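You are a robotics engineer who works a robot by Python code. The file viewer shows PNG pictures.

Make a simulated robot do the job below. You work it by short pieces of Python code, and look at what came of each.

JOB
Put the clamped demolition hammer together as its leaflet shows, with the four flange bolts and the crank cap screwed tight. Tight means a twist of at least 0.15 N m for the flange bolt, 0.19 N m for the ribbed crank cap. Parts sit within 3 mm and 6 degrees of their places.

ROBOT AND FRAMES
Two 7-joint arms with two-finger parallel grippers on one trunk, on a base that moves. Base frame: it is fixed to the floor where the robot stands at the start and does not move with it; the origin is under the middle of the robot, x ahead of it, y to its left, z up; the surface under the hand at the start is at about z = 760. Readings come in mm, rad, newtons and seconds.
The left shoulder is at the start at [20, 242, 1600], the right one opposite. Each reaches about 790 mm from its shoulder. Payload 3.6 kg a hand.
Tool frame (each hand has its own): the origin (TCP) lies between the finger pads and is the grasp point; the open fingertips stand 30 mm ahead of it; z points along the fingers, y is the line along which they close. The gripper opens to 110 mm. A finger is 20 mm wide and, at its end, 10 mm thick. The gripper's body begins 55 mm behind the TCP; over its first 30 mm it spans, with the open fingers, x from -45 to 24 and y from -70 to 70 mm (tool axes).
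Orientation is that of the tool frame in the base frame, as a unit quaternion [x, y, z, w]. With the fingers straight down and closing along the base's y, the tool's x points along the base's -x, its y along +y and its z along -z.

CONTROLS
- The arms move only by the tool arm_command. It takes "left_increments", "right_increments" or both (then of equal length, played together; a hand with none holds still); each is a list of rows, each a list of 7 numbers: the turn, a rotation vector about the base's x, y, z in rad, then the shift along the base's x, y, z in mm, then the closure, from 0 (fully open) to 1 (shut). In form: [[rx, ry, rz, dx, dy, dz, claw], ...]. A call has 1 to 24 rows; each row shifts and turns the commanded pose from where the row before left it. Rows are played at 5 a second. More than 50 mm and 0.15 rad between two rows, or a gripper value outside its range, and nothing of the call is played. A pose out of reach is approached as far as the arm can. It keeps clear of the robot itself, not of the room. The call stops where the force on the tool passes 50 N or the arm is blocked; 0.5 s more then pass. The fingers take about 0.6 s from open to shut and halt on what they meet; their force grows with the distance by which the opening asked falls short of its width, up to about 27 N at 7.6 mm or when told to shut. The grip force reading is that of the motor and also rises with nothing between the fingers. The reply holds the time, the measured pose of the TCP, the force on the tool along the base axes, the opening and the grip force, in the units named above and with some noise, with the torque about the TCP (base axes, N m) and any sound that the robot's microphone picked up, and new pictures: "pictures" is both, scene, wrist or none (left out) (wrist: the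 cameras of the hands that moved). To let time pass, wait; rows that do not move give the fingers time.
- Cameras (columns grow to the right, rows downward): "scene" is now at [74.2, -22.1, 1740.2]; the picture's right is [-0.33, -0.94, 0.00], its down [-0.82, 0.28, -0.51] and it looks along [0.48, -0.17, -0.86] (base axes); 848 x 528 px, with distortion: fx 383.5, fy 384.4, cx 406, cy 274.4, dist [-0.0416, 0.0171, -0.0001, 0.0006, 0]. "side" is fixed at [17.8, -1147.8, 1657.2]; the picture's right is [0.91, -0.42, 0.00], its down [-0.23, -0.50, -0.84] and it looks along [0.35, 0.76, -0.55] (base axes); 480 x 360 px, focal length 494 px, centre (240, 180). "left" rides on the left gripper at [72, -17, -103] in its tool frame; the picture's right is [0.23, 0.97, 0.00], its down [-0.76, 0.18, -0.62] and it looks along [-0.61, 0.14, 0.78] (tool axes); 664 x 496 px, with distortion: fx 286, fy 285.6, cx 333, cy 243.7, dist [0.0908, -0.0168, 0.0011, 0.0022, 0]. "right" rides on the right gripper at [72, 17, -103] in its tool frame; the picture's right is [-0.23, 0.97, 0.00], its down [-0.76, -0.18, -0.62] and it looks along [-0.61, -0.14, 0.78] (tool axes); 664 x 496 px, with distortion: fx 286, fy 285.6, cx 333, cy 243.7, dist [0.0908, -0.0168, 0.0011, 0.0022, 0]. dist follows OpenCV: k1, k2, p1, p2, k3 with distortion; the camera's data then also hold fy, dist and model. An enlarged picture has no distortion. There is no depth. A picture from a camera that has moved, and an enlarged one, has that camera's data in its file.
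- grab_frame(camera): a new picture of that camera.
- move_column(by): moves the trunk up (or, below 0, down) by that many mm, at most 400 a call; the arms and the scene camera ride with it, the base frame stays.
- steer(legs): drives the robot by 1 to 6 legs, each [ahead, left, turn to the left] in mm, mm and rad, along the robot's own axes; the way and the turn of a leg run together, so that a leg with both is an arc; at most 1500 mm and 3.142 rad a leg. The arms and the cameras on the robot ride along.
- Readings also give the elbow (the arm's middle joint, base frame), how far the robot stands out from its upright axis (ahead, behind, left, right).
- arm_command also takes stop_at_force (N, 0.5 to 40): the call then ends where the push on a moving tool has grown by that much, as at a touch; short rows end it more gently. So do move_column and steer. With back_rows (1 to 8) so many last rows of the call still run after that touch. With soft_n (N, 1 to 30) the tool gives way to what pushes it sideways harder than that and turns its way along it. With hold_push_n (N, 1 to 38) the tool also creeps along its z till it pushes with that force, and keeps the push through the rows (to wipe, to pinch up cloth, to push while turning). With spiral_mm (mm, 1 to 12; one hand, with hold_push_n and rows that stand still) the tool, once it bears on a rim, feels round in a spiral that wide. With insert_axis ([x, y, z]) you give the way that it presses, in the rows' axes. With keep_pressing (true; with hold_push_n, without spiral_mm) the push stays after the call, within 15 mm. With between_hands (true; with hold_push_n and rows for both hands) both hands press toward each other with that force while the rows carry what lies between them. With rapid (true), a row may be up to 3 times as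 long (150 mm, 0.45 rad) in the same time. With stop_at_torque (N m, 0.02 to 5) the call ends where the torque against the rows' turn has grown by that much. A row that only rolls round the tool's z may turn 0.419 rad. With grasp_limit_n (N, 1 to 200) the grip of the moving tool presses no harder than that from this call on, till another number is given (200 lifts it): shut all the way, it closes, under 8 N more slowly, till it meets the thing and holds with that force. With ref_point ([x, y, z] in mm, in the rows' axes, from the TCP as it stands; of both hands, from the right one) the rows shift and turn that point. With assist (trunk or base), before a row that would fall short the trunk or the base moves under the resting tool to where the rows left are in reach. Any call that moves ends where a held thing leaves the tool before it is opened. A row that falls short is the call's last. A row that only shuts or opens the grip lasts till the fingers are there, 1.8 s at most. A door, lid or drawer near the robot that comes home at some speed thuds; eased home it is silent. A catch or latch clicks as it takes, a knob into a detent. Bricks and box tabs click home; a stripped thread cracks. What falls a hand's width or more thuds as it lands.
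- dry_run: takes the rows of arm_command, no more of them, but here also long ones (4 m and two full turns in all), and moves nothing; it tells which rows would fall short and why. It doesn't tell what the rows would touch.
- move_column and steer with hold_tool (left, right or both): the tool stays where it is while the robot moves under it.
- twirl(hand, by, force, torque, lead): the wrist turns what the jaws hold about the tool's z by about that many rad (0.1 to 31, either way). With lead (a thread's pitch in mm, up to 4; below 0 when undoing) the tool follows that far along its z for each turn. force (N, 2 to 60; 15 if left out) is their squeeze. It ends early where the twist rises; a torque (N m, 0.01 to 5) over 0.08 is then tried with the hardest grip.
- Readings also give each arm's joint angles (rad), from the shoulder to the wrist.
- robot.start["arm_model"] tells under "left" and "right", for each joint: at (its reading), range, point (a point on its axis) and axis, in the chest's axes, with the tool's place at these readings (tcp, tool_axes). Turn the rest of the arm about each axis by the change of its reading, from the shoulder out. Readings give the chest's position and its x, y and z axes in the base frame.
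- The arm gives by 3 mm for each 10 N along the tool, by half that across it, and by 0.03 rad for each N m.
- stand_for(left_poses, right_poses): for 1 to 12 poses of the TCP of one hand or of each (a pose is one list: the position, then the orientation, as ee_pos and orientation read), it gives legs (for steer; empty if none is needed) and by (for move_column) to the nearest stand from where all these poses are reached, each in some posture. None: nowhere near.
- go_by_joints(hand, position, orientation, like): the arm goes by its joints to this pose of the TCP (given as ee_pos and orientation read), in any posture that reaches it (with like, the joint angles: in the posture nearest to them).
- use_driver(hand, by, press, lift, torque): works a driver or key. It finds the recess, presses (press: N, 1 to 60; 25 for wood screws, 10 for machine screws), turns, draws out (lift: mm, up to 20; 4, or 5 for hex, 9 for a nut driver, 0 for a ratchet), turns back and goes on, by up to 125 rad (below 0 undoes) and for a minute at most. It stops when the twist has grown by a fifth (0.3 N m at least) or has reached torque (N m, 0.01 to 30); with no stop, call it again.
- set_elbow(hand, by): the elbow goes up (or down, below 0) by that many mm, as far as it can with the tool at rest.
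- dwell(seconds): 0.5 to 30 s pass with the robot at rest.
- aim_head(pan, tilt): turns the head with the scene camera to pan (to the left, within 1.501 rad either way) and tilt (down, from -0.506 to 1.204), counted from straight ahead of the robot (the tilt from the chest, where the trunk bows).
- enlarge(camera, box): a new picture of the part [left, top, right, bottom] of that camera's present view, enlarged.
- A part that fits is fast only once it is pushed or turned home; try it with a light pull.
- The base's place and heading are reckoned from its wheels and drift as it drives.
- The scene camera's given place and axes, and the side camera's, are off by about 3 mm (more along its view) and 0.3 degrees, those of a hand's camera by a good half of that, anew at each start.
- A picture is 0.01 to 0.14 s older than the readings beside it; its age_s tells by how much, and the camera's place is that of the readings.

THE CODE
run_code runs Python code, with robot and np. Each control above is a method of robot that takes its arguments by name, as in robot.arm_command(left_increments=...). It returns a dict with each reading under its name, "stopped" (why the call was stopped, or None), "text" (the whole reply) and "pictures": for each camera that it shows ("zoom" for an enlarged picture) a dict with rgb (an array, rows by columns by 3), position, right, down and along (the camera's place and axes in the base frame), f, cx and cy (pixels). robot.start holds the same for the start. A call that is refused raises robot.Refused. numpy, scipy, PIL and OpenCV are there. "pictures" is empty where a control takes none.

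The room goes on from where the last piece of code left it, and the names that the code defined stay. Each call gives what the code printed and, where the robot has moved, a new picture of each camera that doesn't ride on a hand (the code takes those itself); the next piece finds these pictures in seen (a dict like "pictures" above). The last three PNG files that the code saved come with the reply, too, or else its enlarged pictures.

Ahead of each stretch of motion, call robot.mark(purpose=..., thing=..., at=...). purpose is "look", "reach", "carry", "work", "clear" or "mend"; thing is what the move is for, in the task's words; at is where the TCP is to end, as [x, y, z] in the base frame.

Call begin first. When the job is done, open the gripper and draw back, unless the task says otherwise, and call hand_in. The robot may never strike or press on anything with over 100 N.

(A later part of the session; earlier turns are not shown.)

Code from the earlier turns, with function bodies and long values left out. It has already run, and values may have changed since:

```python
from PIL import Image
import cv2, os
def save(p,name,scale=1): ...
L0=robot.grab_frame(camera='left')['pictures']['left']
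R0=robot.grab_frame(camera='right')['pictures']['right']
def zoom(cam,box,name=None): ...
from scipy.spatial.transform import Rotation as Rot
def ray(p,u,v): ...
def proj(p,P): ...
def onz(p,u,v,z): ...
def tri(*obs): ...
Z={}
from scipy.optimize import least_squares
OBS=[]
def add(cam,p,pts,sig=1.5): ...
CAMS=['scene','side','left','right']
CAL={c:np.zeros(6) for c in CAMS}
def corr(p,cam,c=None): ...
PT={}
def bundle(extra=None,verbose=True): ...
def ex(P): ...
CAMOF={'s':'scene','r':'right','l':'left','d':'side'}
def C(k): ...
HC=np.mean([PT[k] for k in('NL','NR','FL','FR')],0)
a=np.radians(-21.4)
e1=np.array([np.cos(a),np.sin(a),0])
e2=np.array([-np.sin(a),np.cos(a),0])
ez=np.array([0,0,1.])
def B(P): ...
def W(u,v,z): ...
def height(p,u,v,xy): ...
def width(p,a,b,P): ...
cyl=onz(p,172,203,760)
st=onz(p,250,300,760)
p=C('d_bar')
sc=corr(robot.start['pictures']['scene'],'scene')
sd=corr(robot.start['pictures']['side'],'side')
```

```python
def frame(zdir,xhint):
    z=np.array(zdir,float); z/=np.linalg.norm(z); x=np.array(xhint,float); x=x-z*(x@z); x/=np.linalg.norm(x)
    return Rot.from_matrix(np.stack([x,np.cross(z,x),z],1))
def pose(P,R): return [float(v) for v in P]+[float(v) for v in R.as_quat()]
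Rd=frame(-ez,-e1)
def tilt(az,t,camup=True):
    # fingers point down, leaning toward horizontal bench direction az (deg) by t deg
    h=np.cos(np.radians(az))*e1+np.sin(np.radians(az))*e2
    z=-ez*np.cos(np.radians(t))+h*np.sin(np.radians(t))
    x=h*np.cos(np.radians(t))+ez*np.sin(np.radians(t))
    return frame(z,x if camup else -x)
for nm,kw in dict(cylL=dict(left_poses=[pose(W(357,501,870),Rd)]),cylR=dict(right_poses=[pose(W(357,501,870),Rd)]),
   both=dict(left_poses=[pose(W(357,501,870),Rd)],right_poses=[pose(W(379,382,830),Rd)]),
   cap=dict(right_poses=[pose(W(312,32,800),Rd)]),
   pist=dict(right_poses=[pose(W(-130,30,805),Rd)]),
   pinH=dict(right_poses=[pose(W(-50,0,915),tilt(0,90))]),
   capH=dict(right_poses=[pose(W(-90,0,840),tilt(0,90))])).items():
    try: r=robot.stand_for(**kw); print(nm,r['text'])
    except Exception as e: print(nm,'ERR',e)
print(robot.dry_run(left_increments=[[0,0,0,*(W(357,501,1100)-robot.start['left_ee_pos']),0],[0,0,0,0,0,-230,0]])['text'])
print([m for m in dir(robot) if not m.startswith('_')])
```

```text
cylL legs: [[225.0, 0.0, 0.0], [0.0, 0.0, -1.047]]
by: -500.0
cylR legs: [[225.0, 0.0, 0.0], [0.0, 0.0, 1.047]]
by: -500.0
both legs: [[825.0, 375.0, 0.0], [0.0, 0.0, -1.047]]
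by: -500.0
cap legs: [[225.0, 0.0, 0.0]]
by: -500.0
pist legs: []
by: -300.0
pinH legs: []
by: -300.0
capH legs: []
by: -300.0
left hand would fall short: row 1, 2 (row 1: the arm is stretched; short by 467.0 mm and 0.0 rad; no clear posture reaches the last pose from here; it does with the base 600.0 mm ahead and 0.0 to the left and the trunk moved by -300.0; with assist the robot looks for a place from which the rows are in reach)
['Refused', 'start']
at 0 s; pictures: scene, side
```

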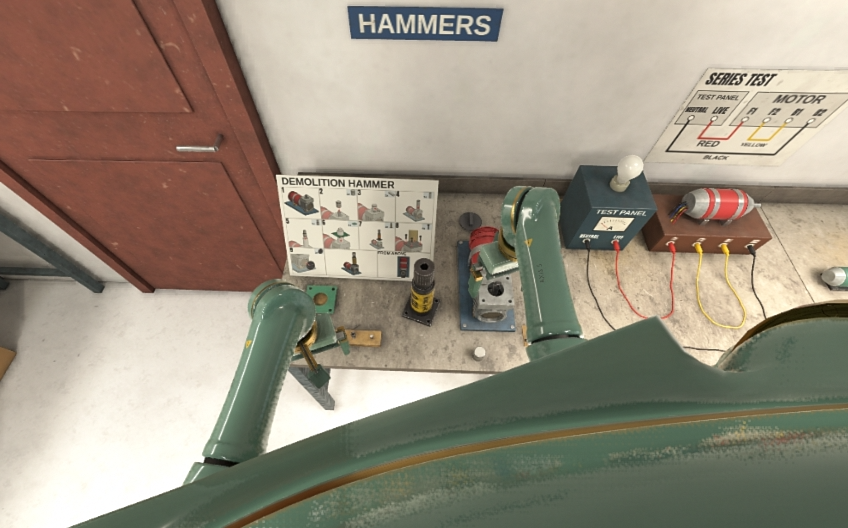

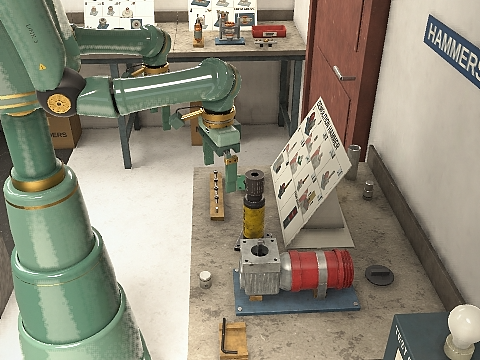

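```python
AM=robot.start['arm_model']
def rodr(a,t):
    K=np.array([[0,-a[2],a[1]],[a[2],0,-a[0]],[-a[1],a[0],0]]); return np.eye(3)+np.sin(t)*K+(1-np.cos(t))*K@K
MD={h:dict(at=np.array(AM[h]['at']),rng=np.array(AM[h]['range']),pt=np.array(AM[h]['point']),ax=np.array([np.array(a)/np.linalg.norm(a) for a in AM[h]['axis']]),tcp=np.array(AM[h]['tcp']),R=Rot.from_matrix(np.array(AM[h]['tool_axes']).T).as_matrix()) for h in AM}
def fk(h,q):
    m=MD[h]; R=np.eye(3); t=np.zeros(3); P=[];A=[]
    for i in range(7):
        P.append(R@m['pt'][i]+t); A.append(R@m['ax'][i])
        Ri=rodr(m['ax'][i],q[i]-m['at'][i]); t=t+R@(m['pt'][i]-Ri@m['pt'][i]); R=R@Ri
    return R@m['tcp']+t,R@m['R'],np.array(P),np.array(A)
def ik(h,P,R,q0,it=60,margin=0.06,center=0.0):
    m=MD[h]; q=np.array(q0,float); lo,hi=m['rng'][:,0]+margin,m['rng'][:,1]-margin
    for k in range(it):
        p,r,PP,A=fk(h,q); e=np.concatenate([(P-p)/300,Rot.from_matrix(R@r.T).as_rotvec()])
        if np.linalg.norm(e)<1e-3 and (center==0 or k>5): break
        J=np.concatenate([np.cross(A,p-PP).T/300,A.T]); act=np.ones(7)
        for _ in range(3):
            Jw=J*act; Ji=Jw.T@np.linalg.inv(Jw@Jw.T+1e-3*np.eye(6)); dq=Ji@e
            if center: 
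                g=-((q-(lo+hi)/2)/((hi-lo)/2))**5*center*act; dq=dq+g-Ji@(Jw@g)
            bad=((q<=lo+1e-9)&(dq<0))|((q>=hi-1e-9)&(dq>0))
            if not (bad&(act>0)).any(): break
            act[bad]=0
        s=np.abs(dq).max(); 
        if s>.3: dq*=.3/s
        q=np.clip(q+dq,lo,hi)
    return q,np.linalg.norm(e)
for h in MD:
    p,r,P,A=fk(h,MD[h]['at']); print(h,'sh-el',np.linalg.norm(P[3]-P[1]),'el-wr',np.linalg.norm(P[5]-P[3]),'wr-tcp',np.linalg.norm(p-P[5]),[round(np.degrees(np.arccos(A[i]@A[i+1]))) for i in range(6)])
    for q4 in(0.035,0.2,0.4,0.8,1.4,2.0,2.5):
        q=MD[h]['at'].copy(); q[3]=q4; P=fk(h,q)[2]; print('  q4',q4,round(np.linalg.norm(P[5]-P[1])),end='')
    print()
    for q6 in(-2.86,-2,-1,0,1,2,2.86):
        q=MD[h]['at'].copy(); q[5]=q6; A=fk(h,q)[3]; print('  q6',q6,round(np.degrees(np.arccos(A[4]@A[6]))),end='')
    print()
save(robot.start['pictures']['side'],'a.png',2)
zoom('side',[0,150,200,360],'b.png')
zoom('side',[120,60,300,200],'c.png')
sd=corr(robot.start['pictures']['side'],'side')
for a_,b_ in [((5,180),(72,172)),((11,255),(98,240)),((22,330),(132,310))]:
    X=height(sd,(a_[0]+b_[0])/2,(a_[1]+b_[1])/2,[0,0]); print(X.round(),width(sd,a_,b_,X))
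```

```text
left sh-el 313.2753102304745 el-wr 289.5045422787007 wr-tcp 190.00013157890183 [90, 90, 90, 90, 60, 60]
  q4 0.035 601  q4 0.2 603  q4 0.4 600  q4 0.8 575  q4 1.4 497  q4 2.0 374  q4 2.5 246
  q6 -2.86 118  q6 -2 94  q6 -1 49  q6 0 0  q6 1 49  q6 2 94  q6 2.86 118
right sh-el 313.3277038501384 el-wr 289.5579562022083 wr-tcp 190.00013157890183 [90, 90, 90, 90, 60, 60]
  q4 0.035 601  q4 0.2 603  q4 0.4 600  q4 0.8 575  q4 1.4 497  q4 2.0 374  q4 2.5 246
  q6 -2.86 118  q6 -2 94  q6 -1 49  q6 0 0  q6 1 49  q6 2 94  q6 2.86 118
[  1.   0. 993.] 155.33937205795576
[ -5.  -0. 762.] 224.43975287009295
[  4.   0. 468.] 321.3098080721582
at 0 s; pictures: a.png, b.png, c.png
```

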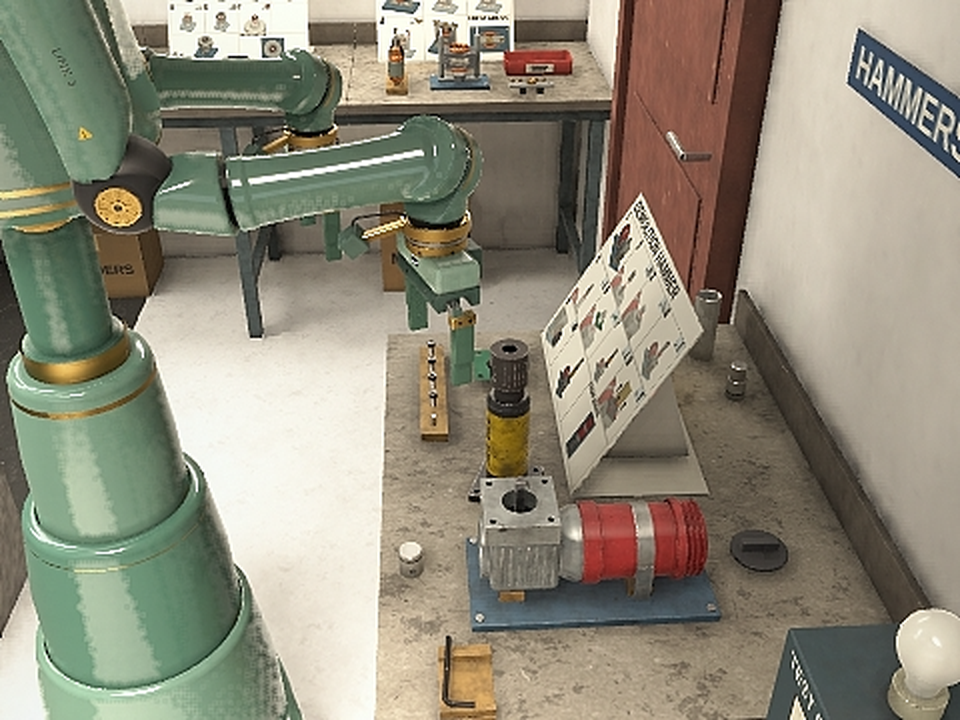

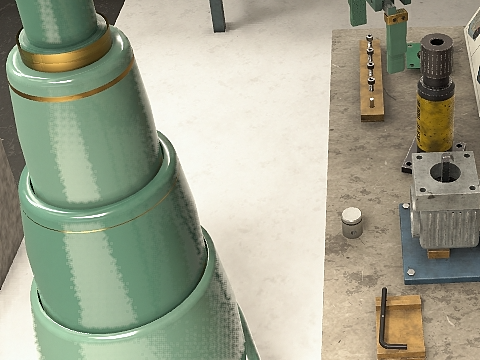

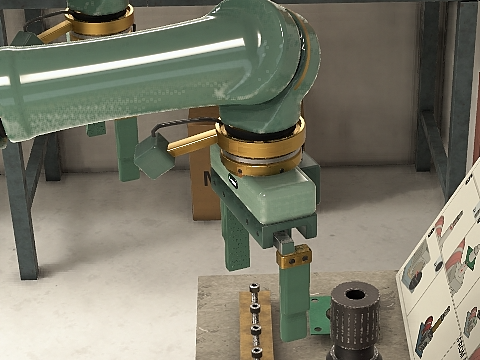

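```python
def oncyl(p,u,v,c,r):
    o,d=ray(p,u,v); oc=o[:2]-np.array(c[:2]); A=d[:2]@d[:2]; b=oc@d[:2]; t=(-b-np.sqrt(max(b*b-A*(oc@oc-r*r),0)))/A; X=o+t*d
    w=X-np.array(c); return X.round(1),round(np.degrees(np.arctan2(w@e2,w@e1)),1)
def onplane(p,u,v,P0,n):
    o,d=ray(p,u,v); return o+d*((np.array(P0)-o)@n)/(d@n)
print('hole side',oncyl(C('d_pist'),230,229,PT['pist'],15),'scene',oncyl(C('s_pist'),321,303,PT['pist'],15))
print('hole w',width(C('d_pist'),(216,229),(245,229),PT['pist']))
print('rod top side',[B(onplane(C('d_house'),u,v,HC,e2)) for u,v in[(198,60),(224,60),(198,140),(224,140)]])
print('eye', B(onplane(C('s_house'),440,207,HC-5*e1,e1)),B(onplane(C('r_house'),307,329,HC-5*e1,e1)))
print('rod w',[B(onplane(C('r_house'),u,v,HC-5*e1,e1)) for u,v in[(280,322),(338,328),(288,341),(321,343),(296,328),(319,330)]])
print('port face u',B(onplane(C('d_house'),86,250,HC,e2)))
for U in(-48,-50,-52):
  print(U,[B(onplane(C('s_house'),u,v,HC+U*e1,e1)) for u,v in[(325,405),(479,405),(402,374),(402,435)]],[B(onplane(C('r_house'),u,v,HC+U*e1,e1)) for u,v in[(258,100),(426,125),(338,139),(345,84)]])
print('corners',[B(onz(C('r_house'),u,v,893.3)) for u,v in[(185,166),(461,205),(188,403),(433,433)]])
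print('pin dia',width(C('s_rack'),(426,376),(440,376),PT['pin']),'rack top',tri((C('s_rack'),434,383),(C('l_rack'),147,103),(C('r_rack'),245,124)),'head',width(C('l_rack'),(219,180),(250,182),PT['b1']))
# posture check with the trunk 300 lower
def chest_of(r): return np.array(r['chest position']),np.array(r['chest axes']).T
def ikw(h,P,R,q0,cp,cR,**k): return ik(h,cR.T@(np.array(P)-cp),cR.T@R.as_matrix(),q0,**k)
cp,cR=chest_of(robot.start); cp=cp-[0,0,300]
q,_=ikw('right',robot.start['right_ee_pos'],Rot.from_quat(robot.start['right_orientation']),MD['right']['at'],cp,cR); print(q)
for nm,P,R in [('pick+',W(-130,30,805),frame(-ez,e2)),('pick-',W(-130,30,805),frame(-ez,-e2)),('place',W(0,0,950),Rd),('place2',W(0,0,950),frame(-ez,e1)),('pin',W(-95,314,810),Rd),('pin2',W(-95,314,810),frame(-ez,e1)),('insUp',W(-70,0,915),tilt(0,90)),('insDn',W(-70,0,915),tilt(0,90,False))]:
    print(nm,*ikw('right',P,R,q,cp,cR))
```

```text
hole side (array([ 315.6, -315.9,  772. ]), np.float64(-80.3)) scene (array([ 321.4, -286.5,  773.1]), np.float64(100.7))
hole w 8.147796411035708
rod top side [array([ -5. ,  -0. , 925.3]), array([  5. ,   0. , 924.9]), array([ -4.,  -0., 885.]), array([  6.1,   0. , 884.5])]
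eye [ -5.   -0.3 915.3] [ -5.   -0.4 916. ]
rod w [array([ -5. ,  -9.2, 913.8]), array([ -5. ,   9.1, 912.7]), array([ -5. ,  -5.3, 925.3]), array([ -5. ,   4.8, 923.8]), array([ -5. ,  -3.9, 916.3]), array([ -5. ,   3.3, 915.7])]
port face u [-47.4   0.  829.3]
-48 [array([-48. ,  31. , 828.6]), array([-48. , -28.5, 833.4]), array([-48. ,   6.5, 859.7]), array([-48. ,  -4.3, 801.9])] [array([-48. , -28.9, 835.9]), array([-48. ,  30.1, 835.6]), array([-48. ,   1.5, 863.7]), array([-48. ,  -1.4, 801.8])]
-50 [array([-50. ,  31.8, 833. ]), array([-50. , -27.4, 837.8]), array([-50. ,   7.5, 863.9]), array([-50. ,  -3.3, 806.4])] [array([-50. , -28. , 842.4]), array([-50. ,  30. , 842.1]), array([-50. ,   1.8, 869.6]), array([-50. ,  -1. , 808.8])]
-52 [array([-52. ,  32.6, 837.5]), array([-52. , -26.3, 842.2]), array([-52. ,   8.4, 868.2]), array([-52. ,  -2.3, 811. ])] [array([-52. , -27.1, 848.8]), array([-52. ,  29.9, 848.5]), array([-52. ,   2.2, 875.6]), array([-52. ,  -0.6, 815.8])]
corners [array([-42.9, -42.6, 893.3]), array([-43.1,  43.2, 893.3]), array([ 42.9, -42.8, 893.3]), array([ 42.8,  45.7, 893.3])]
pin dia 6.997801804603522 rack top (array([455. , -50.3, 774.1]), [1.0, 0.6, 1.2]) head 13.737295742302608
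[ 0.414  0.772 -0.271  2.16   2.802  2.802  2.542]
pick+ [ 0.245 -0.341  0.734  1.909  1.497  2.802  2.942] 0.3546321230793266
pick- [-0.058  0.334 -0.121  1.744  2.801  2.005  1.45 ] 7.2748610250506e-05
place [ 0.389  0.507 -0.093  1.608  2.676  2.533  2.612] 0.0004158011305140119
place2 [ 0.398  0.562 -0.155  1.607  2.802  2.464 -0.423] 1.6642843820880653e-05
pin [ 0.415 -0.341 -0.011  1.144  2.242  1.963  2.942] 0.15414024942465054
pin2 [ 0.571 -0.118 -0.581  0.933  2.802  1.784  0.354] 0.0002443039279614457
insUp [ 1.058  0.713 -2.504  1.787  1.529  2.604  1.539] 7.611945300337968e-05
insDn [-0.308 -0.341  0.321  2.016  2.802  0.275  2.942] 0.32494995540383664
at 0 s; pictures: none, as the robot has not moved
```

```python
ST={'r':robot.start}
def upd(r):
    if 'left_ee_pos' in r: ST['r']=r
    return r
def cur(h): r=ST['r']; return np.array(r[h+'_ee_pos'],float),Rot.from_quat(r[h+'_orientation'])
CLAW={'left':0.0,'right':0.0}
def claw_of(mm): return float(np.clip(1-mm/110,0,1))
def rows_for(P0,R0,c0,wps,step=40,rstep=0.13,ease=True):
    """wps: list of (P,R,claw[,n]); straight legs, corners rounded"""
    Ps=[np.array(P0,float)];Rs=[R0];cs=[c0];ts=[0.]
    for w in wps:
        P=Ps[-1] if w[0] is None else np.array(w[0],float); R=Rs[-1] if w[1] is None else w[1]; c=cs[-1] if w[2] is None else w[2]
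        n=max(np.linalg.norm(P-Ps[-1])/step,(R*Rs[-1].inv()).magnitude()/rstep,w[3] if len(w)>3 else 0,1e-3)
        Ps.append(P);Rs.append(R);cs.append(c);ts.append(ts[-1]+n)
    T=ts[-1]; N=max(1,int(np.ceil(T-1e-6)))
    if ease and N>=3:
        N+=1; w=np.ones(N); w[0]=.6; w[-1]=.4; tt=np.cumsum(w)/w.sum()*T
    else: tt=np.arange(1,N+1)/N*T
    rows=[];p,r=Ps[0],Rs[0]
    for t in tt:
        i=min(max(np.searchsorted(ts,t-1e-9)-1,0),len(wps)-1); f=(t-ts[i])/(ts[i+1]-ts[i])
        P=Ps[i]+f*(Ps[i+1]-Ps[i]); R=Rot.from_rotvec(f*(Rs[i+1]*Rs[i].inv()).as_rotvec())*Rs[i]
        rows.append([float(x) for x in (*(R*r.inv()).as_rotvec(),*(P-p),np.clip(cs[i]+f*(cs[i+1]-cs[i]),0,1))]); p,r=P,R
    return rows
def show(r,h):
    P,R=cur(h); M=R.as_matrix()
    print(h,'t',r['t'],'P',P,'B',B(P),'z',np.array([M[:,2]@e1,M[:,2]@e2,M[2,2]]),'x',np.array([M[:,0]@e1,M[:,0]@e2,M[2,0]]),'F',r[h+'_wrist_force'],'T',r[h+'_ft_torque'],'open',r[h+'_opening'],'grip',r[h+'_finger_force'],'q',r[h+'_joint angles'],'STOP' if r['stopped'] else '',r['stopped'] or '')
def play(h,rows,quiet=False,**kw):
    for i in range(0,len(rows),24):
        r=upd(robot.arm_command(**{h+'_increments':rows[i:i+24]},**kw)); CLAW[h]=rows[i:i+24][-1][6]
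        if r['stopped']: break
    if not quiet: show(r,h)
    extra=[l for l in r['text'].split('\n') if not any(l.startswith(k) for k in('t:','left_','right_','trunk travel','robot x','stands out','chest','head pan'))]
    if extra and not quiet: print('   |',' / '.join(extra))
    return r
def plan(h,wps,**k): P,R=cur(h); return rows_for(P,R,CLAW[h],wps,**k)
def dry(h,wps):
    rows=plan(h,wps,step=120,rstep=.4,ease=False); t=robot.dry_run(**{h+'_increments':rows})['text']; print(len(rows),t); return t
def go(h,wps,step=40,rstep=0.13,**kw): return play(h,plan(h,wps,step=step,rstep=rstep),**kw)
def mark(p,t,at): robot.mark(purpose=p,thing=t,at=[float(x) for x in at])
def hdir(az): return np.cos(np.radians(az))*e1+np.sin(np.radians(az))*e2
for h,p,s_ in(('left',L0,-1),('right',R0,1)):
    P,R=cur(h); print(h,R.inv().apply(p['position']-P),R.inv().apply(corr(p,h)['position']-P),R.inv().apply(p['along']),R.inv().apply(p['right']))
Rp=frame(-ez,hdir(100.2-180))
dry('right',[([*PT['pist'][:2],1108],Rp,claw_of(60))])
print(robot.dry_run(right_increments=[[0,0,0,0,0,-1,0]]).keys())
q=MD['left']['at']
for dz in(100,200,250,300):
    q,e=ikw('left',*cur('left'),q,chest_of(robot.start)[0]-[0,0,dz],cR); print(dz,q,e,fk('left',q)[2][3])
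```

```text
left [  73.6  -16.1 -104.8] [  71.795  -16.669 -103.446] [-0.607  0.141  0.782] [0.227 0.974 0.   ]
right [  71.9     18.908 -103.762] [  73.631   19.064 -104.466] [-0.607 -0.143  0.781] [-0.227  0.974  0.002]
4 every row is in reach
dict_keys(['stopped', 'text', 'every row is in reach', 'pictures'])
100 [ 0.076 -0.237 -0.328  1.739  0.706 -2.407  1.202] 0.0001358629586099688 [  70.017  159.464 -297.827]
200 [ 0.097 -0.341 -0.31   1.939  0.896 -2.802  1.414] 0.10665783232068961 [  75.576  128.967 -286.639]
250 [ 0.099 -0.341 -0.34   2.016  0.882 -2.802  1.412] 0.22915356567563347 [  75.791  128.186 -286.289]
300 [ 0.11  -0.341 -0.369  2.085  0.868 -2.802  1.412] 0.3500419933377465 [  78.422  127.435 -285.46 ]
at 0 s; pictures: scene, side
```

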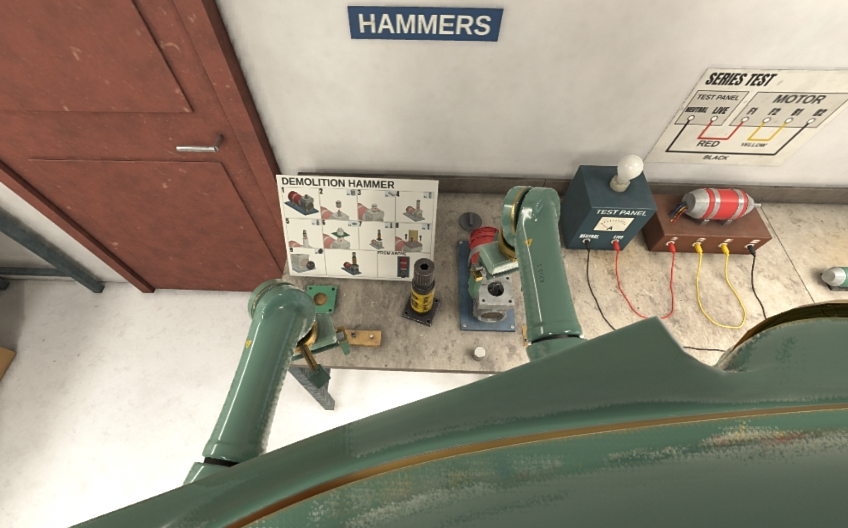

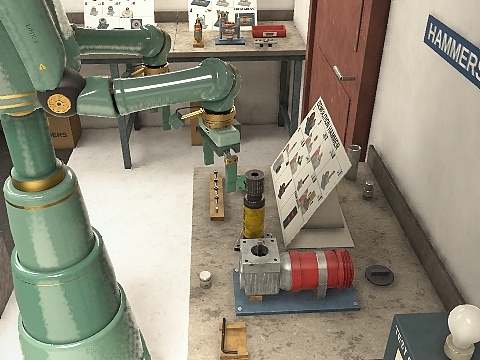

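```python
def both(wl,wr,step=40,rstep=.13,**kw):
    nl=len(plan('left',wl,step=step,rstep=rstep)); nr=len(plan('right',wr,step=step,rstep=rstep)); n=max(nl,nr)
    def fit(h,w,m):
        for f in np.linspace(1,0.02,400):
            rows=plan(h,w,step=step*f,rstep=rstep*f)
            if len(rows)>=n: break
        return rows
    a,b=fit('left',wl,nl),fit('right',wr,nr); n=max(len(a),len(b))
    a+=[[0]*6+[a[-1][6]]]*(n-len(a)); b+=[[0]*6+[b[-1][6]]]*(n-len(b))
    for i in range(0,n,24):
        r=upd(robot.arm_command(left_increments=a[i:i+24],right_increments=b[i:i+24],**kw)); CLAW['left']=a[i:i+24][-1][6]; CLAW['right']=b[i:i+24][-1][6]
        if r['stopped']: break
    show(r,'left'); show(r,'right'); return r
Rpark=Rot.from_rotvec([0,-np.radians(55),0])*Rot.from_quat([0,1,0,0]); print(Rpark.as_matrix()[:,2])
q=MD['left']['at']
for dz in(0,100,200,300):
    q,e=ikw('left',[470,270,1110],Rpark,q,chest_of(robot.start)[0]-[0,0,dz],cR); print(dz,q,e,fk('left',q)[2][3])
t=dry('left',[([470,270,1110],Rpark,claw_of(70))])
if 'every row' in t:
    mark('reach','piston',[*PT['pist'][:2],803])
    r=both([([470,270,1110],Rpark,claw_of(70))],[([*PT['pist'][:2],1108],Rp,claw_of(64))])
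    r=upd(robot.move_column(by=-220,hold_tool='left')); print(r['text'])
    p=robot.grab_frame(camera='right')['pictures']['right']; save(p,'a.png',1.5)
```

```text
[ 0.819  0.    -0.574]
0 [ 0.022  0.416 -0.427  1.481 -0.099 -0.578  0.942] 0.00013364802104697855 [  52.689  356.69  -289.363]
100 [ 0.018  0.545 -0.404  1.85   0.196 -0.941  0.951] 2.8008294630878048e-05 [  51.295  393.647 -271.975]
200 [ 0.094  0.603 -0.33   2.113  0.479 -1.309  0.987] 9.09310032907112e-06 [  71.8    411.016 -258.223]
300 [ 0.28   0.6   -0.249  2.273  0.805 -1.726  1.081] 2.1978922821485225e-05 [ 118.97   412.083 -243.255]
3 every row is in reach
left t 3.1 P [ 470.8  270.1 1111.2] B [-197.1  618.  1111.2] z [ 0.762  0.299 -0.575] x [-0.535 -0.21  -0.818] F [0.2, -0.3, 0.7] T [0.0, 0.02, 0.0] open 69.8 grip 0.1 q [0.023, 0.417, -0.428, 1.489, -0.089, -0.586, 0.937]  
right t 3.1 P [ 318.8 -298.7 1109.4] B [-131.1   32.9 1109.4] z [ 0.002 -0.001 -1.   ] x [ 0.183 -0.983  0.001] F [-0.9, 0.0, 0.6] T [-0.01, 0.02, -0.01] open 64.4 grip 0.1 q [-0.066, 0.129, 0.066, 1.765, 2.559, 2.103, 1.005]  
t: 6.9
left_ee_pos: [469.9, 270.9, 1111.8]
left_orientation: [0.0, 0.887, 0.0, 0.461]
left_wrist_force: [-0.7, -0.4, -0.2]
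left_ft_torque: [0.01, 0.0, 0.02]
left_opening: 69.8
left_finger_force: 0.0
left_joint angles: [0.122, 0.611, -0.3, 2.19, 0.543, -1.405, 1.009]
left_elbow: [83.6, 413.8, 1124.3]
right_ee_pos: [319.2, -300.0, 889.5]
right_orientation: [-0.636, 0.772, -0.001, 0.0]
right_wrist_force: [0.1, -1.2, 0.1]
right_ft_torque: [0.03, 0.05, -0.04]
right_opening: 64.4
right_finger_force: 0.1
right_joint angles: [-0.07, 0.122, 0.079, 1.791, 2.557, 2.098, 0.998]
right_elbow: [30.7, -280.7, 1066.7]
trunk travel left (down, up): [-494.0, 270.0]
robot x, y, heading: [1.6, -1.8, -0.001]
stands out: [501.0, 281.0, 488.0, 396.0]
chest position: [10.8, 0.3, 1380.6]
chest axes: [[0.9996, 0.0, -0.0297], [0.0, 1.0, 0.0], [0.0297, 0.0, 0.9996]]
head pan, tilt: [-0.333, 1.04]
at 7 s; pictures: scene, side, a.png
```

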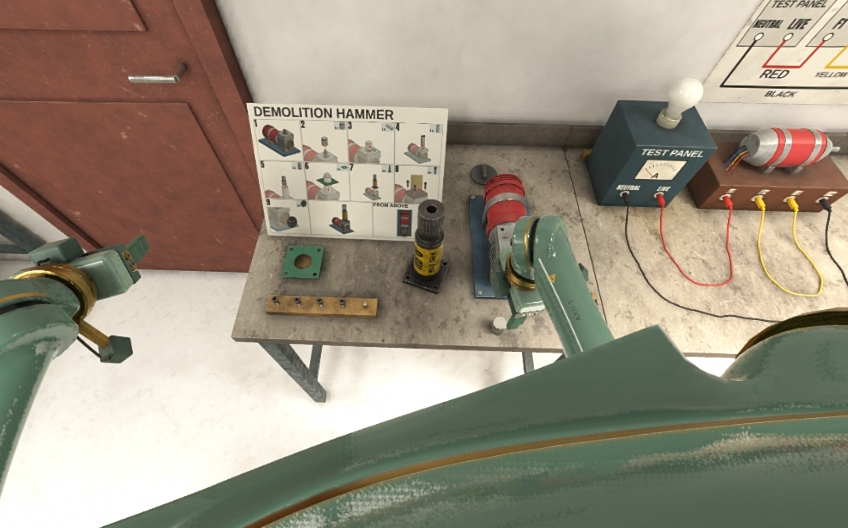

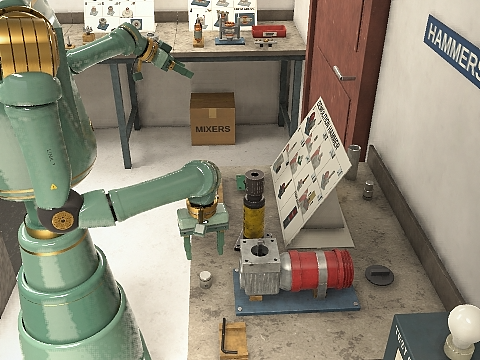

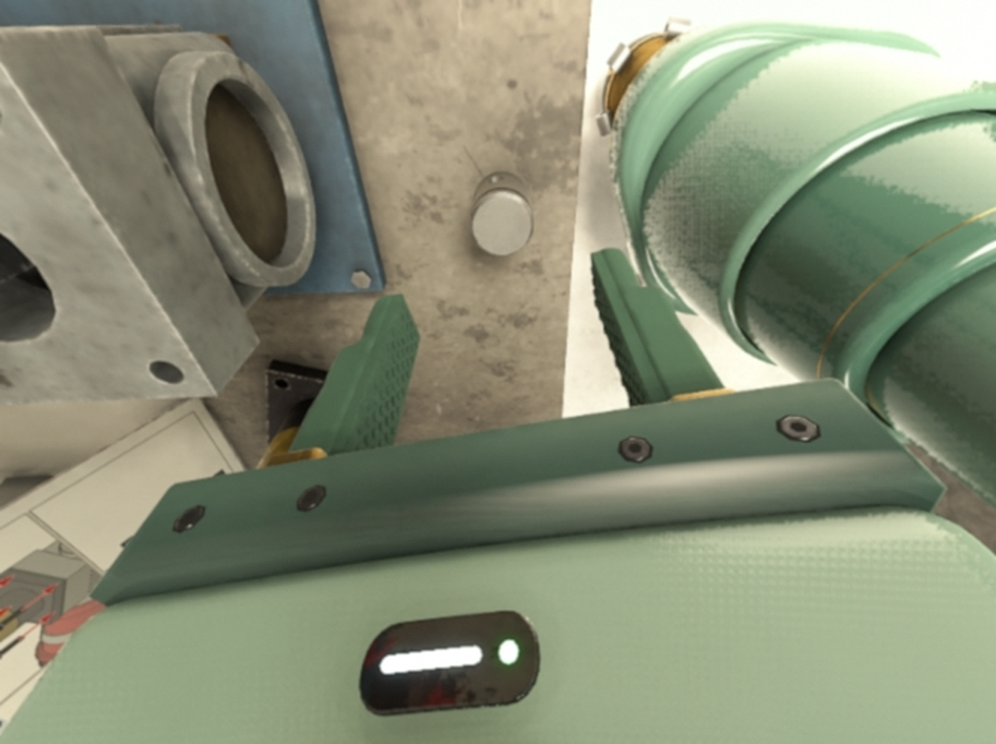

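```python
from scipy.ndimage import map_coordinates, gaussian_filter
def grab(cam): return robot.grab_frame(camera=cam)['pictures'][cam]
def zat(cam,P,size,full=None):
    """enlarge round the 3D point P, size mm across"""
    full=full or grab(cam); q=corr(full,cam); u,v=proj(q,P); d=(np.array(P)-q['position'])@q['along']
    Hh,Ww=full['rgb'].shape[:2]; hw=max(size/2*full['f']/d,Ww/13); hh=hw*Hh/Ww
    box=[max(u-hw,0),max(v-hh,0),min(u+hw,Ww),min(v+hh,Hh)]
    return zoom(cam,box)
def circ(c,n,r,a0=0,a1=360,N=72,ref=None):
    n=np.array(n,float); n/=np.linalg.norm(n); a=np.array(ref if ref is not None else (e1 if abs(n@e1)<.9 else e2),float); a=a-n*(a@n); a/=np.linalg.norm(a); b=np.cross(n,a)
    t=np.radians(np.linspace(a0,a1,N,endpoint=(a1-a0)<360)); return np.array(c)+r*(np.outer(np.cos(t),a)+np.outer(np.sin(t),b))
def fitc(q,c,n,r,srch=10,sign=0,a0=0,a1=360,scale=True):
    """fit a projected circle to edges; returns centre px, radius scale, rms"""
    g=gaussian_filter(np.asarray(q['rgb'],float).mean(2),1.2); c0=proj(q,c); uv0=proj(q,circ(c,n,r,a0,a1))
    t=np.gradient(uv0,axis=0); nn=np.stack([t[:,1],-t[:,0]],1); nn/=np.linalg.norm(nn,axis=1)[:,None]; nn*=np.sign(((uv0-c0)*nn).sum(1))[:,None]
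    def gr(uv):
        f=lambda x: map_coordinates(g,[x[...,1],x[...,0]],order=1,mode='nearest')
        d=f(uv+nn)-f(uv-nn); return np.abs(d) if sign==0 else d*sign
    best=max(((np.clip(gr(uv0+[dx,dy]),-15,15).sum(),dx,dy) for dx in np.arange(-srch,srch+1,1.5) for dy in np.arange(-srch,srch+1,1.5)))
    x=np.array([best[1],best[2],0.])
    for w in(4,2.5):
        uv=uv0+x[:2]+x[2]*(uv0-c0); ss=np.arange(-w,w+.01,.25); G=np.array([gr(uv+s*nn) for s in ss]); k=G.argmax(0); wt=np.clip(G.max(0),0,20)/20; off=ss[k]
        A=np.c_[nn,((uv0-c0)*nn).sum(1)*(1 if scale else 0)]
        sol=least_squares(lambda y:np.r_[wt*(A@y-off),y[2]*.1],np.zeros(3),loss='soft_l1',f_scale=.6); x+=sol.x
    return c0+x[:2],1+x[2],float(np.sqrt(np.mean(sol.fun**2))),uv0+x[:2]+x[2]*(uv0-c0)
def draw(q,curves=(),px=(),name=None,scale=1):
    im=np.ascontiguousarray(np.asarray(q['rgb']).astype(np.uint8)).copy()
    if scale!=1: im=cv2.resize(im,None,fx=scale,fy=scale,interpolation=cv2.INTER_CUBIC)
    for cs,col in(([np.atleast_2d(proj(q,c)) for c in curves],(255,0,0)),([np.atleast_2d(c) for c in px],(0,255,0))):
        for uv in cs:
            for u,v in uv:
                if abs(u)<5e3 and abs(v)<5e3: cv2.circle(im,(int(round(((u+.5)*scale-.5)*8)),int(round(((v+.5)*scale-.5)*8))),6,col,-1,cv2.LINE_AA,3)
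    if name: Image.fromarray(im).save(name)
    return im
def mosaic(ims,name,cols=2,w=664):
    ims=[cv2.resize(i,(w,int(i.shape[0]*w/i.shape[1])),interpolation=cv2.INTER_AREA if i.shape[1]>w else cv2.INTER_CUBIC) for i in ims]; h=max(i.shape[0] for i in ims)
    rows=int(np.ceil(len(ims)/cols)); M=np.zeros((rows*h,cols*w,3),np.uint8)
    for k,i in enumerate(ims): M[(k//cols)*h:(k//cols)*h+i.shape[0],(k%cols)*w:(k%cols+1)*w]=i
    Image.fromarray(M).save(name)
RAD=dict(NL=4.25,NR=4.25,FL=4.25,FR=4.25,fl1=4.4,fl2=4.4,fl3=4.4,fl4=4.4,gNL=4.4,gNR=4.4,gFL=4.4,gFR=4.4,pist=13.3,boltL=5.3,boltR=5.3)
def obs_auto(cam,names,size=40,srch=14,name='a.png',cols=3):
    full=grab(cam); ims=[]; out=[]
    for n in names:
        z=zat(cam,PT[n],size,full); q=corr(z,cam); c,s,e,uv=fitc(q,PT[n],ez,RAD[n],srch,sign=-1 if n in('pist','boltL','boltR') else 1)
        print(cam,n,'off',(c-proj(q,PT[n])).round(1),'r',round(s*RAD[n],2),'rms',round(e,2),'px/mm',round(q['f']/((PT[n]-q['position'])@q['along']),1))
        im=draw(q,px=[uv[::3],c]); x,y=int(c[0]),int(c[1]); k=int(max(np.ptp(uv[:,0]),np.ptp(uv[:,1]))*.9+15); im=np.pad(im,((k,k),(k,k),(0,0)))[y:y+2*k,x:x+2*k]
        ims.append(im); out.append((cam,z,n,c[0],c[1],1.0))
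    mosaic(ims,name,cols,300); return out
o1=obs_auto('right',['pist','NL','boltL','fl2'],name='a.png',srch=24,cols=4)
o2=obs_auto('scene',['fl1','fl2','fl3','gNL','gNR','gFL','gFR','boltL'],name='b.png',cols=4)
z=zat('right',PT['pist']-[0,0,10],70); Z['r_p2']=z; save(z,'c.png')
```

```text
right pist off [0.2 3.9] r 13.4 rms 0.21 px/mm 9.2
right NL off [10.3  2.6] r 4.34 rms 0.87 px/mm 15.0
right boltL off [3.3 3.2] r 4.94 rms 1.47 px/mm 7.8
right fl2 off [ 3.3 22.9] r 4.86 rms 0.31 px/mm 6.2
scene fl1 off [0.8 1.8] r 4.4 rms 0.27 px/mm 2.9
scene fl2 off [0.5 1.8] r 4.42 rms 0.29 px/mm 2.9
scene fl3 off [0.8 1.5] r 4.45 rms 0.19 px/mm 2.8
scene gNL off [1.4 2. ] r 4.68 rms 0.21 px/mm 2.8
scene gNR off [1.3 1.6] r 4.52 rms 0.3 px/mm 2.8
scene gFL off [0.9 1.5] r 4.69 rms 0.21 px/mm 2.7
scene gFR off [0.8 1.5] r 4.6 rms 0.24 px/mm 2.7
scene boltL off [1.4 1.1] r 4.95 rms 0.57 px/mm 2.9
at 7 s; pictures: a.png, b.png, c.png
```

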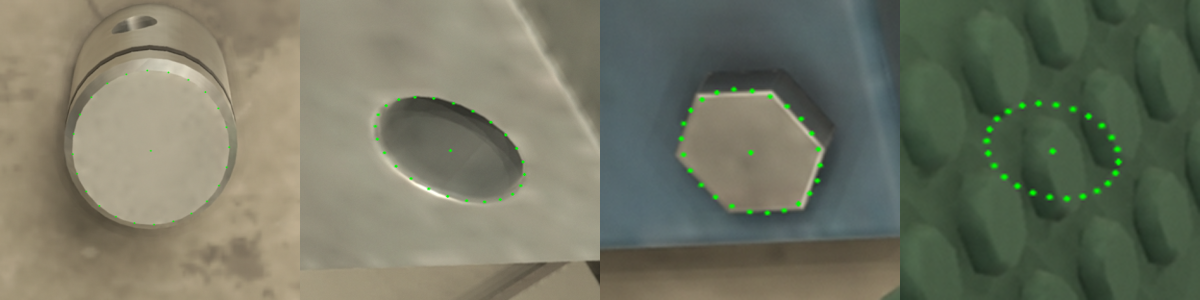

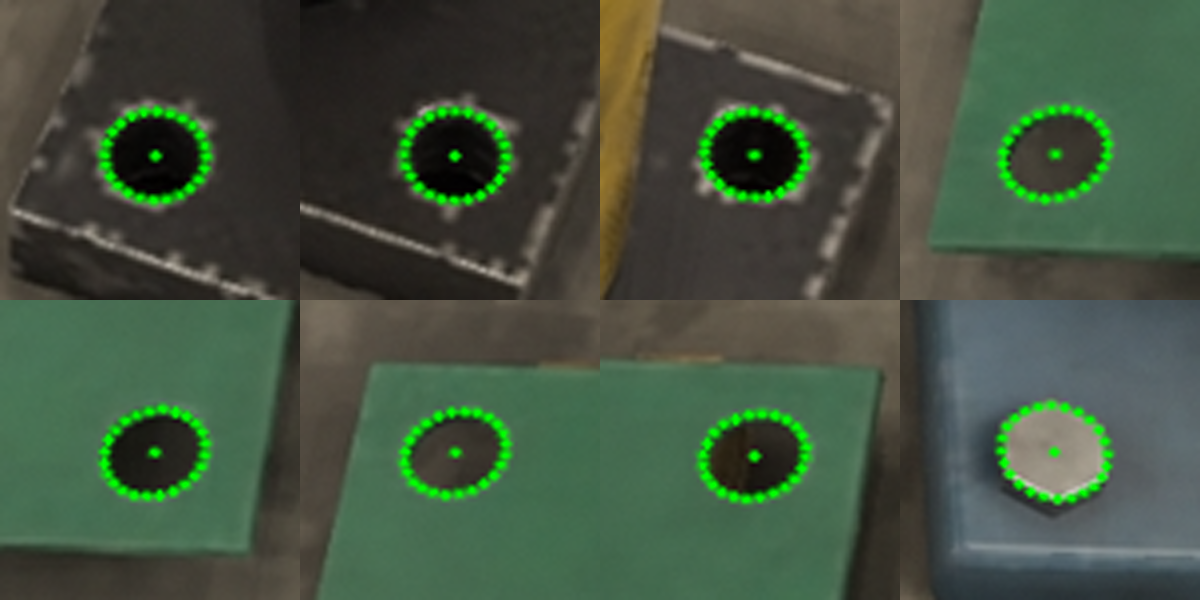

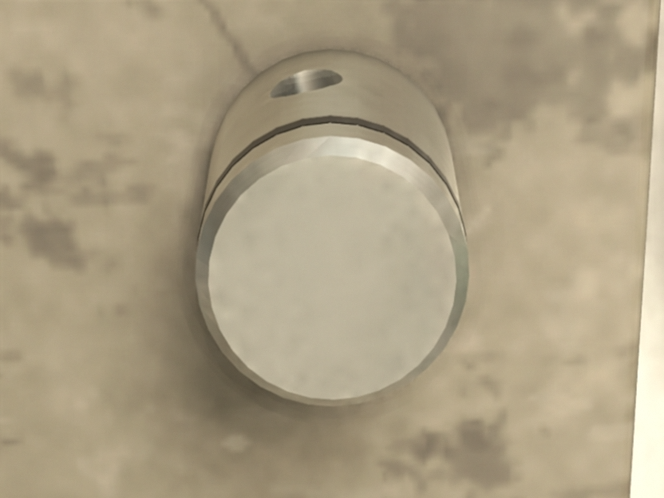

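```python
OBS+=o1[:3]+o2; bundle(ex,False)
HC=np.mean([PT[k] for k in('NL','NR','FL','FR')],0); print(HC,PT['pist'],CAL)
print(oncyl(C('r_p2'),306,83,PT['pist'],15))
mark('reach','piston',[*PT['pist'][:2],803])
r=upd(robot.move_column(by=-75,hold_tool='left')); show(r,'right'); print(r['chest position'],r['chest axes'],r['left_elbow'],r['left_ee_pos'])
z=zat('right',PT['pist']-[0,0,10],110); q=corr(z,'right'); c,s,e,uv=fitc(q,PT['pist'],ez,13.4,24,-1); print(s,e,onz(q,*c,PT['pist'][2]))
draw(q,px=[uv],name='a.png'); Z['r_p3']=z
```

```text
rms 0.2282199772872816
[ 428.712 -376.879  892.692] [ 318.256 -300.854  793.726] {'scene': array([-0.002, -0.002,  0.004, -4.164, -0.609, -4.309]), 'side': array([ 0.002,  0.001, -0.003,  0.528, -0.826, -0.337]), 'left': array([ 0.  , -0.  ,  0.  , -0.44,  0.21,  2.29]), 'right': array([ 0.002,  0.002, -0.002,  0.235, -1.207, -1.95 ])}
(array([ 315. , -315.5,  772.1]), np.float64(-81.1))
right t 8.7 P [ 319.6 -299.2  814.2] B [-129.9   32.5  814.2] z [ 0.003  0.001 -1.   ] x [ 0.18  -0.984 -0.   ] F [0.6, -0.2, -0.1] T [0.01, 0.02, 0.05] open 64.4 grip 0.0 q [-0.073, 0.119, 0.086, 1.824, 2.559, 2.093, 0.998]  
[21.8, 0.1, 1307.1] [[0.9981, 0.0, -0.0608], [0.0, 1.0, -0.0001], [0.0608, 0.0001, 0.9981]] [121.6, 414.8, 1060.0] [469.7, 270.7, 1111.7]
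1.018175537651626 0.22971550592395223 [ 317.307 -300.429  793.726]
at 9 s; pictures: scene, side, a.png
```

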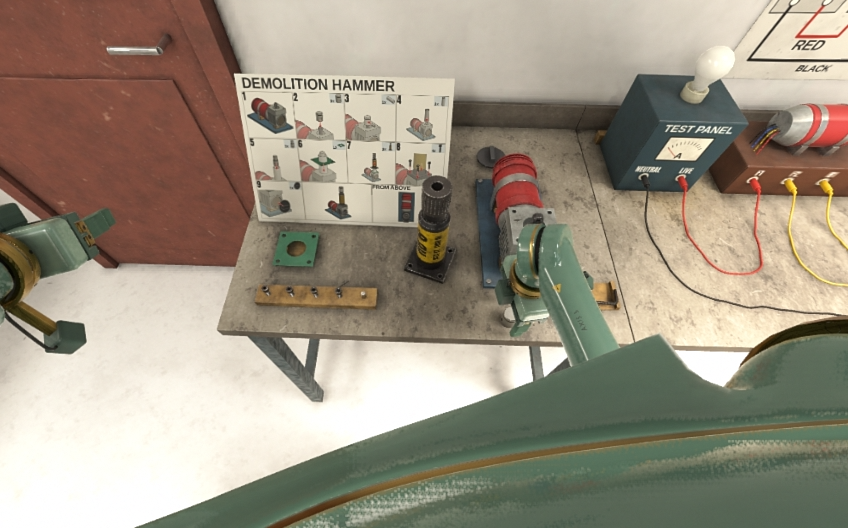

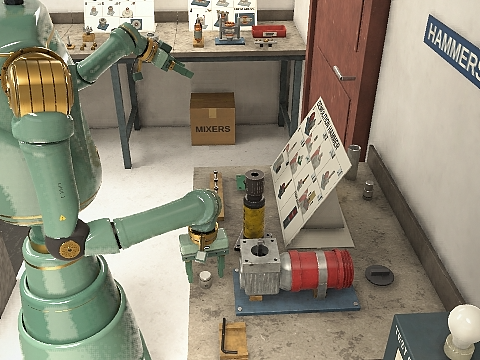

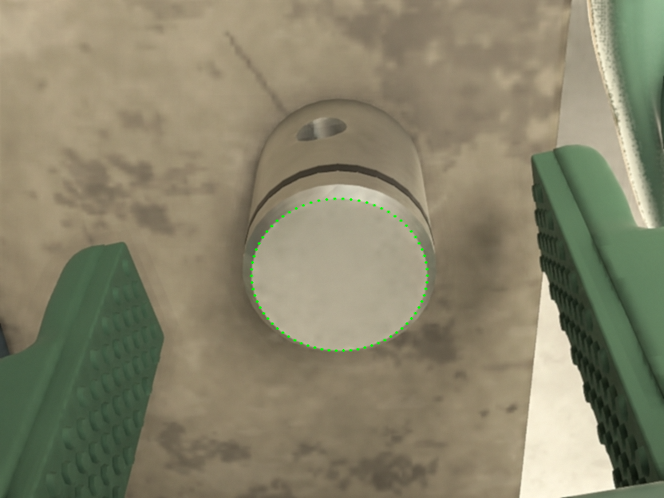

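```python
rs=[robot.grab_frame(camera='right') for _ in range(8)]
print(rs[0].keys()); 
print(np.array([x['pictures']['right']['position'] for x in rs])); print(np.array([x['pictures']['right']['along'] for x in rs]).std(0))
print(rs[0]['text'])
OBS.append(('right',z,'pist',c[0],c[1],1.0)); bundle(ex,False)
HC=np.mean([PT[k] for k in('NL','NR','FL','FR')],0); print(HC,PT['pist'],CAL['right'])
print(oncyl(C('r_p3'),321,129,PT['pist'],15))
sc=corr(seen['scene'],'scene'); print('left leg foot',B(onz(sc,318,399,0)),'other',B(onz(sc,535,350,0)),B(onz(sc,538,378,0)))
zoom('scene',[480,320,620,400],'a.png')
```

```text
dict_keys(['stopped', 'text', 'taken', 'pictures'])
[[ 287.6 -367.7  918.1]
 [ 287.6 -367.7  918.1]
 [ 287.6 -367.7  918.1]
 [ 287.6 -367.7  918.1]
 [ 287.6 -367.7  918.1]
 [ 287.6 -367.7  918.1]
 [ 287.6 -367.7  918.1]
 [ 287.6 -367.7  918.1]]
[0. 0. 0.]
taken
rms 0.23156108401190947
[ 428.382 -376.97   892.797] [ 317.938 -300.905  793.855] [ 0.003  0.002 -0.001 -0.116 -1.227 -2.09 ]
(array([ 314.2, -315.4,  771.1]), np.float64(-83.2))
left leg foot [-135.4  558.7    0. ] other [  83.2 -268.7    0. ] [ -27.7 -266.1    0. ]
at 9 s; pictures: a.png
```

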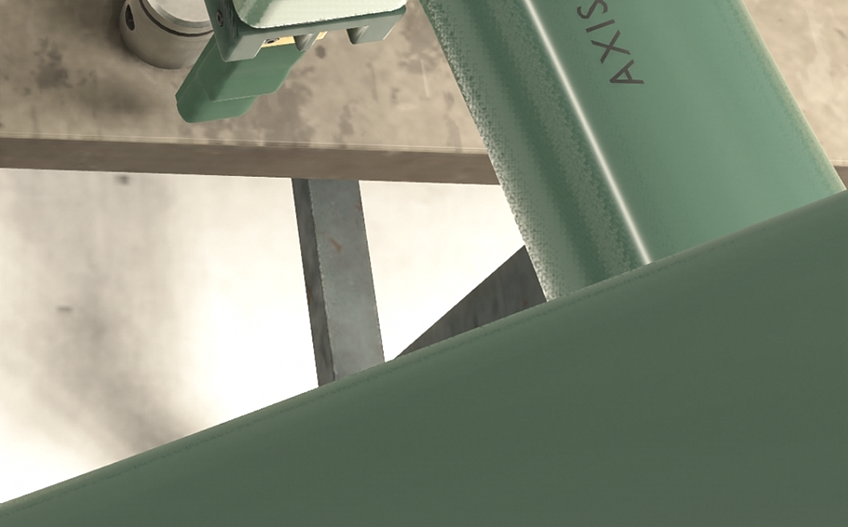

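```python
q=C('r_p3'); pc=onz(q,*c,PT['pist'][2]); print(pc,oncyl(q,321,129,pc,15))
mark('reach','piston',[317.7,-300.7,802])
go('right',[([317.7,-300.7,802],Rp,claw_of(42),3)])
r=play('right',[[0]*6+[1]],grasp_limit_n=20)
p=grab('right'); P,R=cur('right'); print(R.inv().apply(p['position']-P))
mark('carry','piston',W(0,0,985))
Rpl=frame(-ez,hdir(180+1))
dry('right',[(W(-125,29,930),Rp,1),(W(-70,15,985),frame(-ez,hdir(-140)),1),(W(0,0,985),Rpl,1)])
```

```text
[ 317.485 -300.707  793.855] (array([ 314.2, -315.3,  770.9]), np.float64(-81.3))
right t 10.1 P [ 314.4 -301.6  801.5] B [-133.6   28.6  801.5] z [ 0.001  0.002 -1.   ] x [ 0.173 -0.985 -0.002] F [0.1, -0.6, -0.1] T [0.01, -0.01, 0.0] open 42.2 grip 0.0 q [-0.079, 0.094, 0.11, 1.785, 2.571, 2.032, 1.005]  
   | right joints allow a turn about the tool's z of: [0.524, -4.363]
right t 10.9 P [ 314.8 -301.6  801.3] B [-133.3   28.7  801.3] z [ 0.002 -0.001 -1.   ] x [ 0.173 -0.985  0.001] F [-0.3, -0.7, 0.3] T [0.0, 0.01, 0.0] open 29.3 grip 17.5 q [-0.077, 0.093, 0.11, 1.784, 2.571, 2.032, 1.004]  
   | right joints allow a turn about the tool's z of: [0.524, -4.363]
[  71.922   14.283 -101.831]
6 every row is in reach
at 11 s; pictures: scene, side
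```

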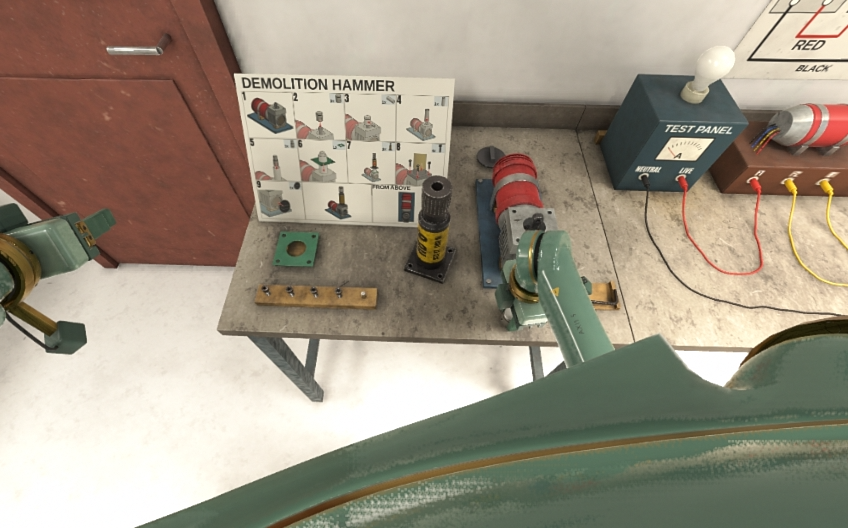

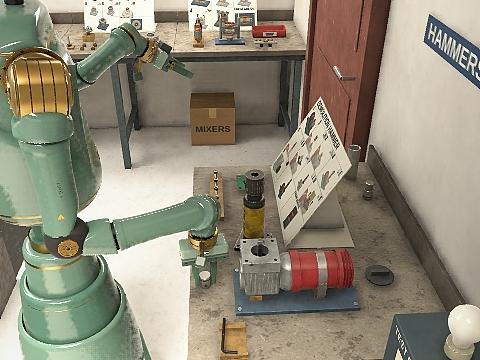

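```python
print(p['position'],p['along'],p['right'])
r=upd(robot.dwell(seconds=0.5)); show(r,'right')
p=grab('right'); P,R=cur('right'); print(p['position'],R.inv().apply(p['position']-P))
cp,cR=chest_of(r); a,b,_,_=fk('right',r['right_joint angles']); print('fk',cp+cR@a,cp)
o=obs_auto('right',['boltL'],name='b.png',srch=40,cols=2)
z=zat('right',PT['pist']-[0,0,10],110); q=corr(z,'right'); c,s,e,uv=fitc(q,PT['pist'],ez,13.5,40,-1); print(s,e,onz(q,*c,PT['pist'][2]))
draw(q,px=[uv],name='a.png'); Z['r_p4']=z; save(p,'c.png',1.5)
```

```text
[ 286.4 -369.1  903.2] [ 0.26   0.566 -0.783] [-0.909  0.417 -0.001]
right t 11.4 P [ 314.9 -301.6  801.3] B [-133.2   28.8  801.3] z [ 0.002 -0.001 -1.   ] x [ 0.173 -0.985  0.001] F [0.5, 0.7, 0.0] T [0.0, -0.01, -0.01] open 29.2 grip 17.5 q [-0.077, 0.093, 0.11, 1.784, 2.571, 2.032, 1.004]  
[ 286.5 -369.1  903.2] [  71.922   14.283 -101.831]
fk [ 316.061 -301.935  800.241] [  22.2   -0.  1307. ]
right boltL off [-2.6 -6.3] r 4.99 rms 1.43 px/mm 10.8
0.9990774189198047 0.28515185050589215 [ 317.55  -301.131  793.855]
at 11 s; pictures: scene, side, b.png, a.png, c.png
```

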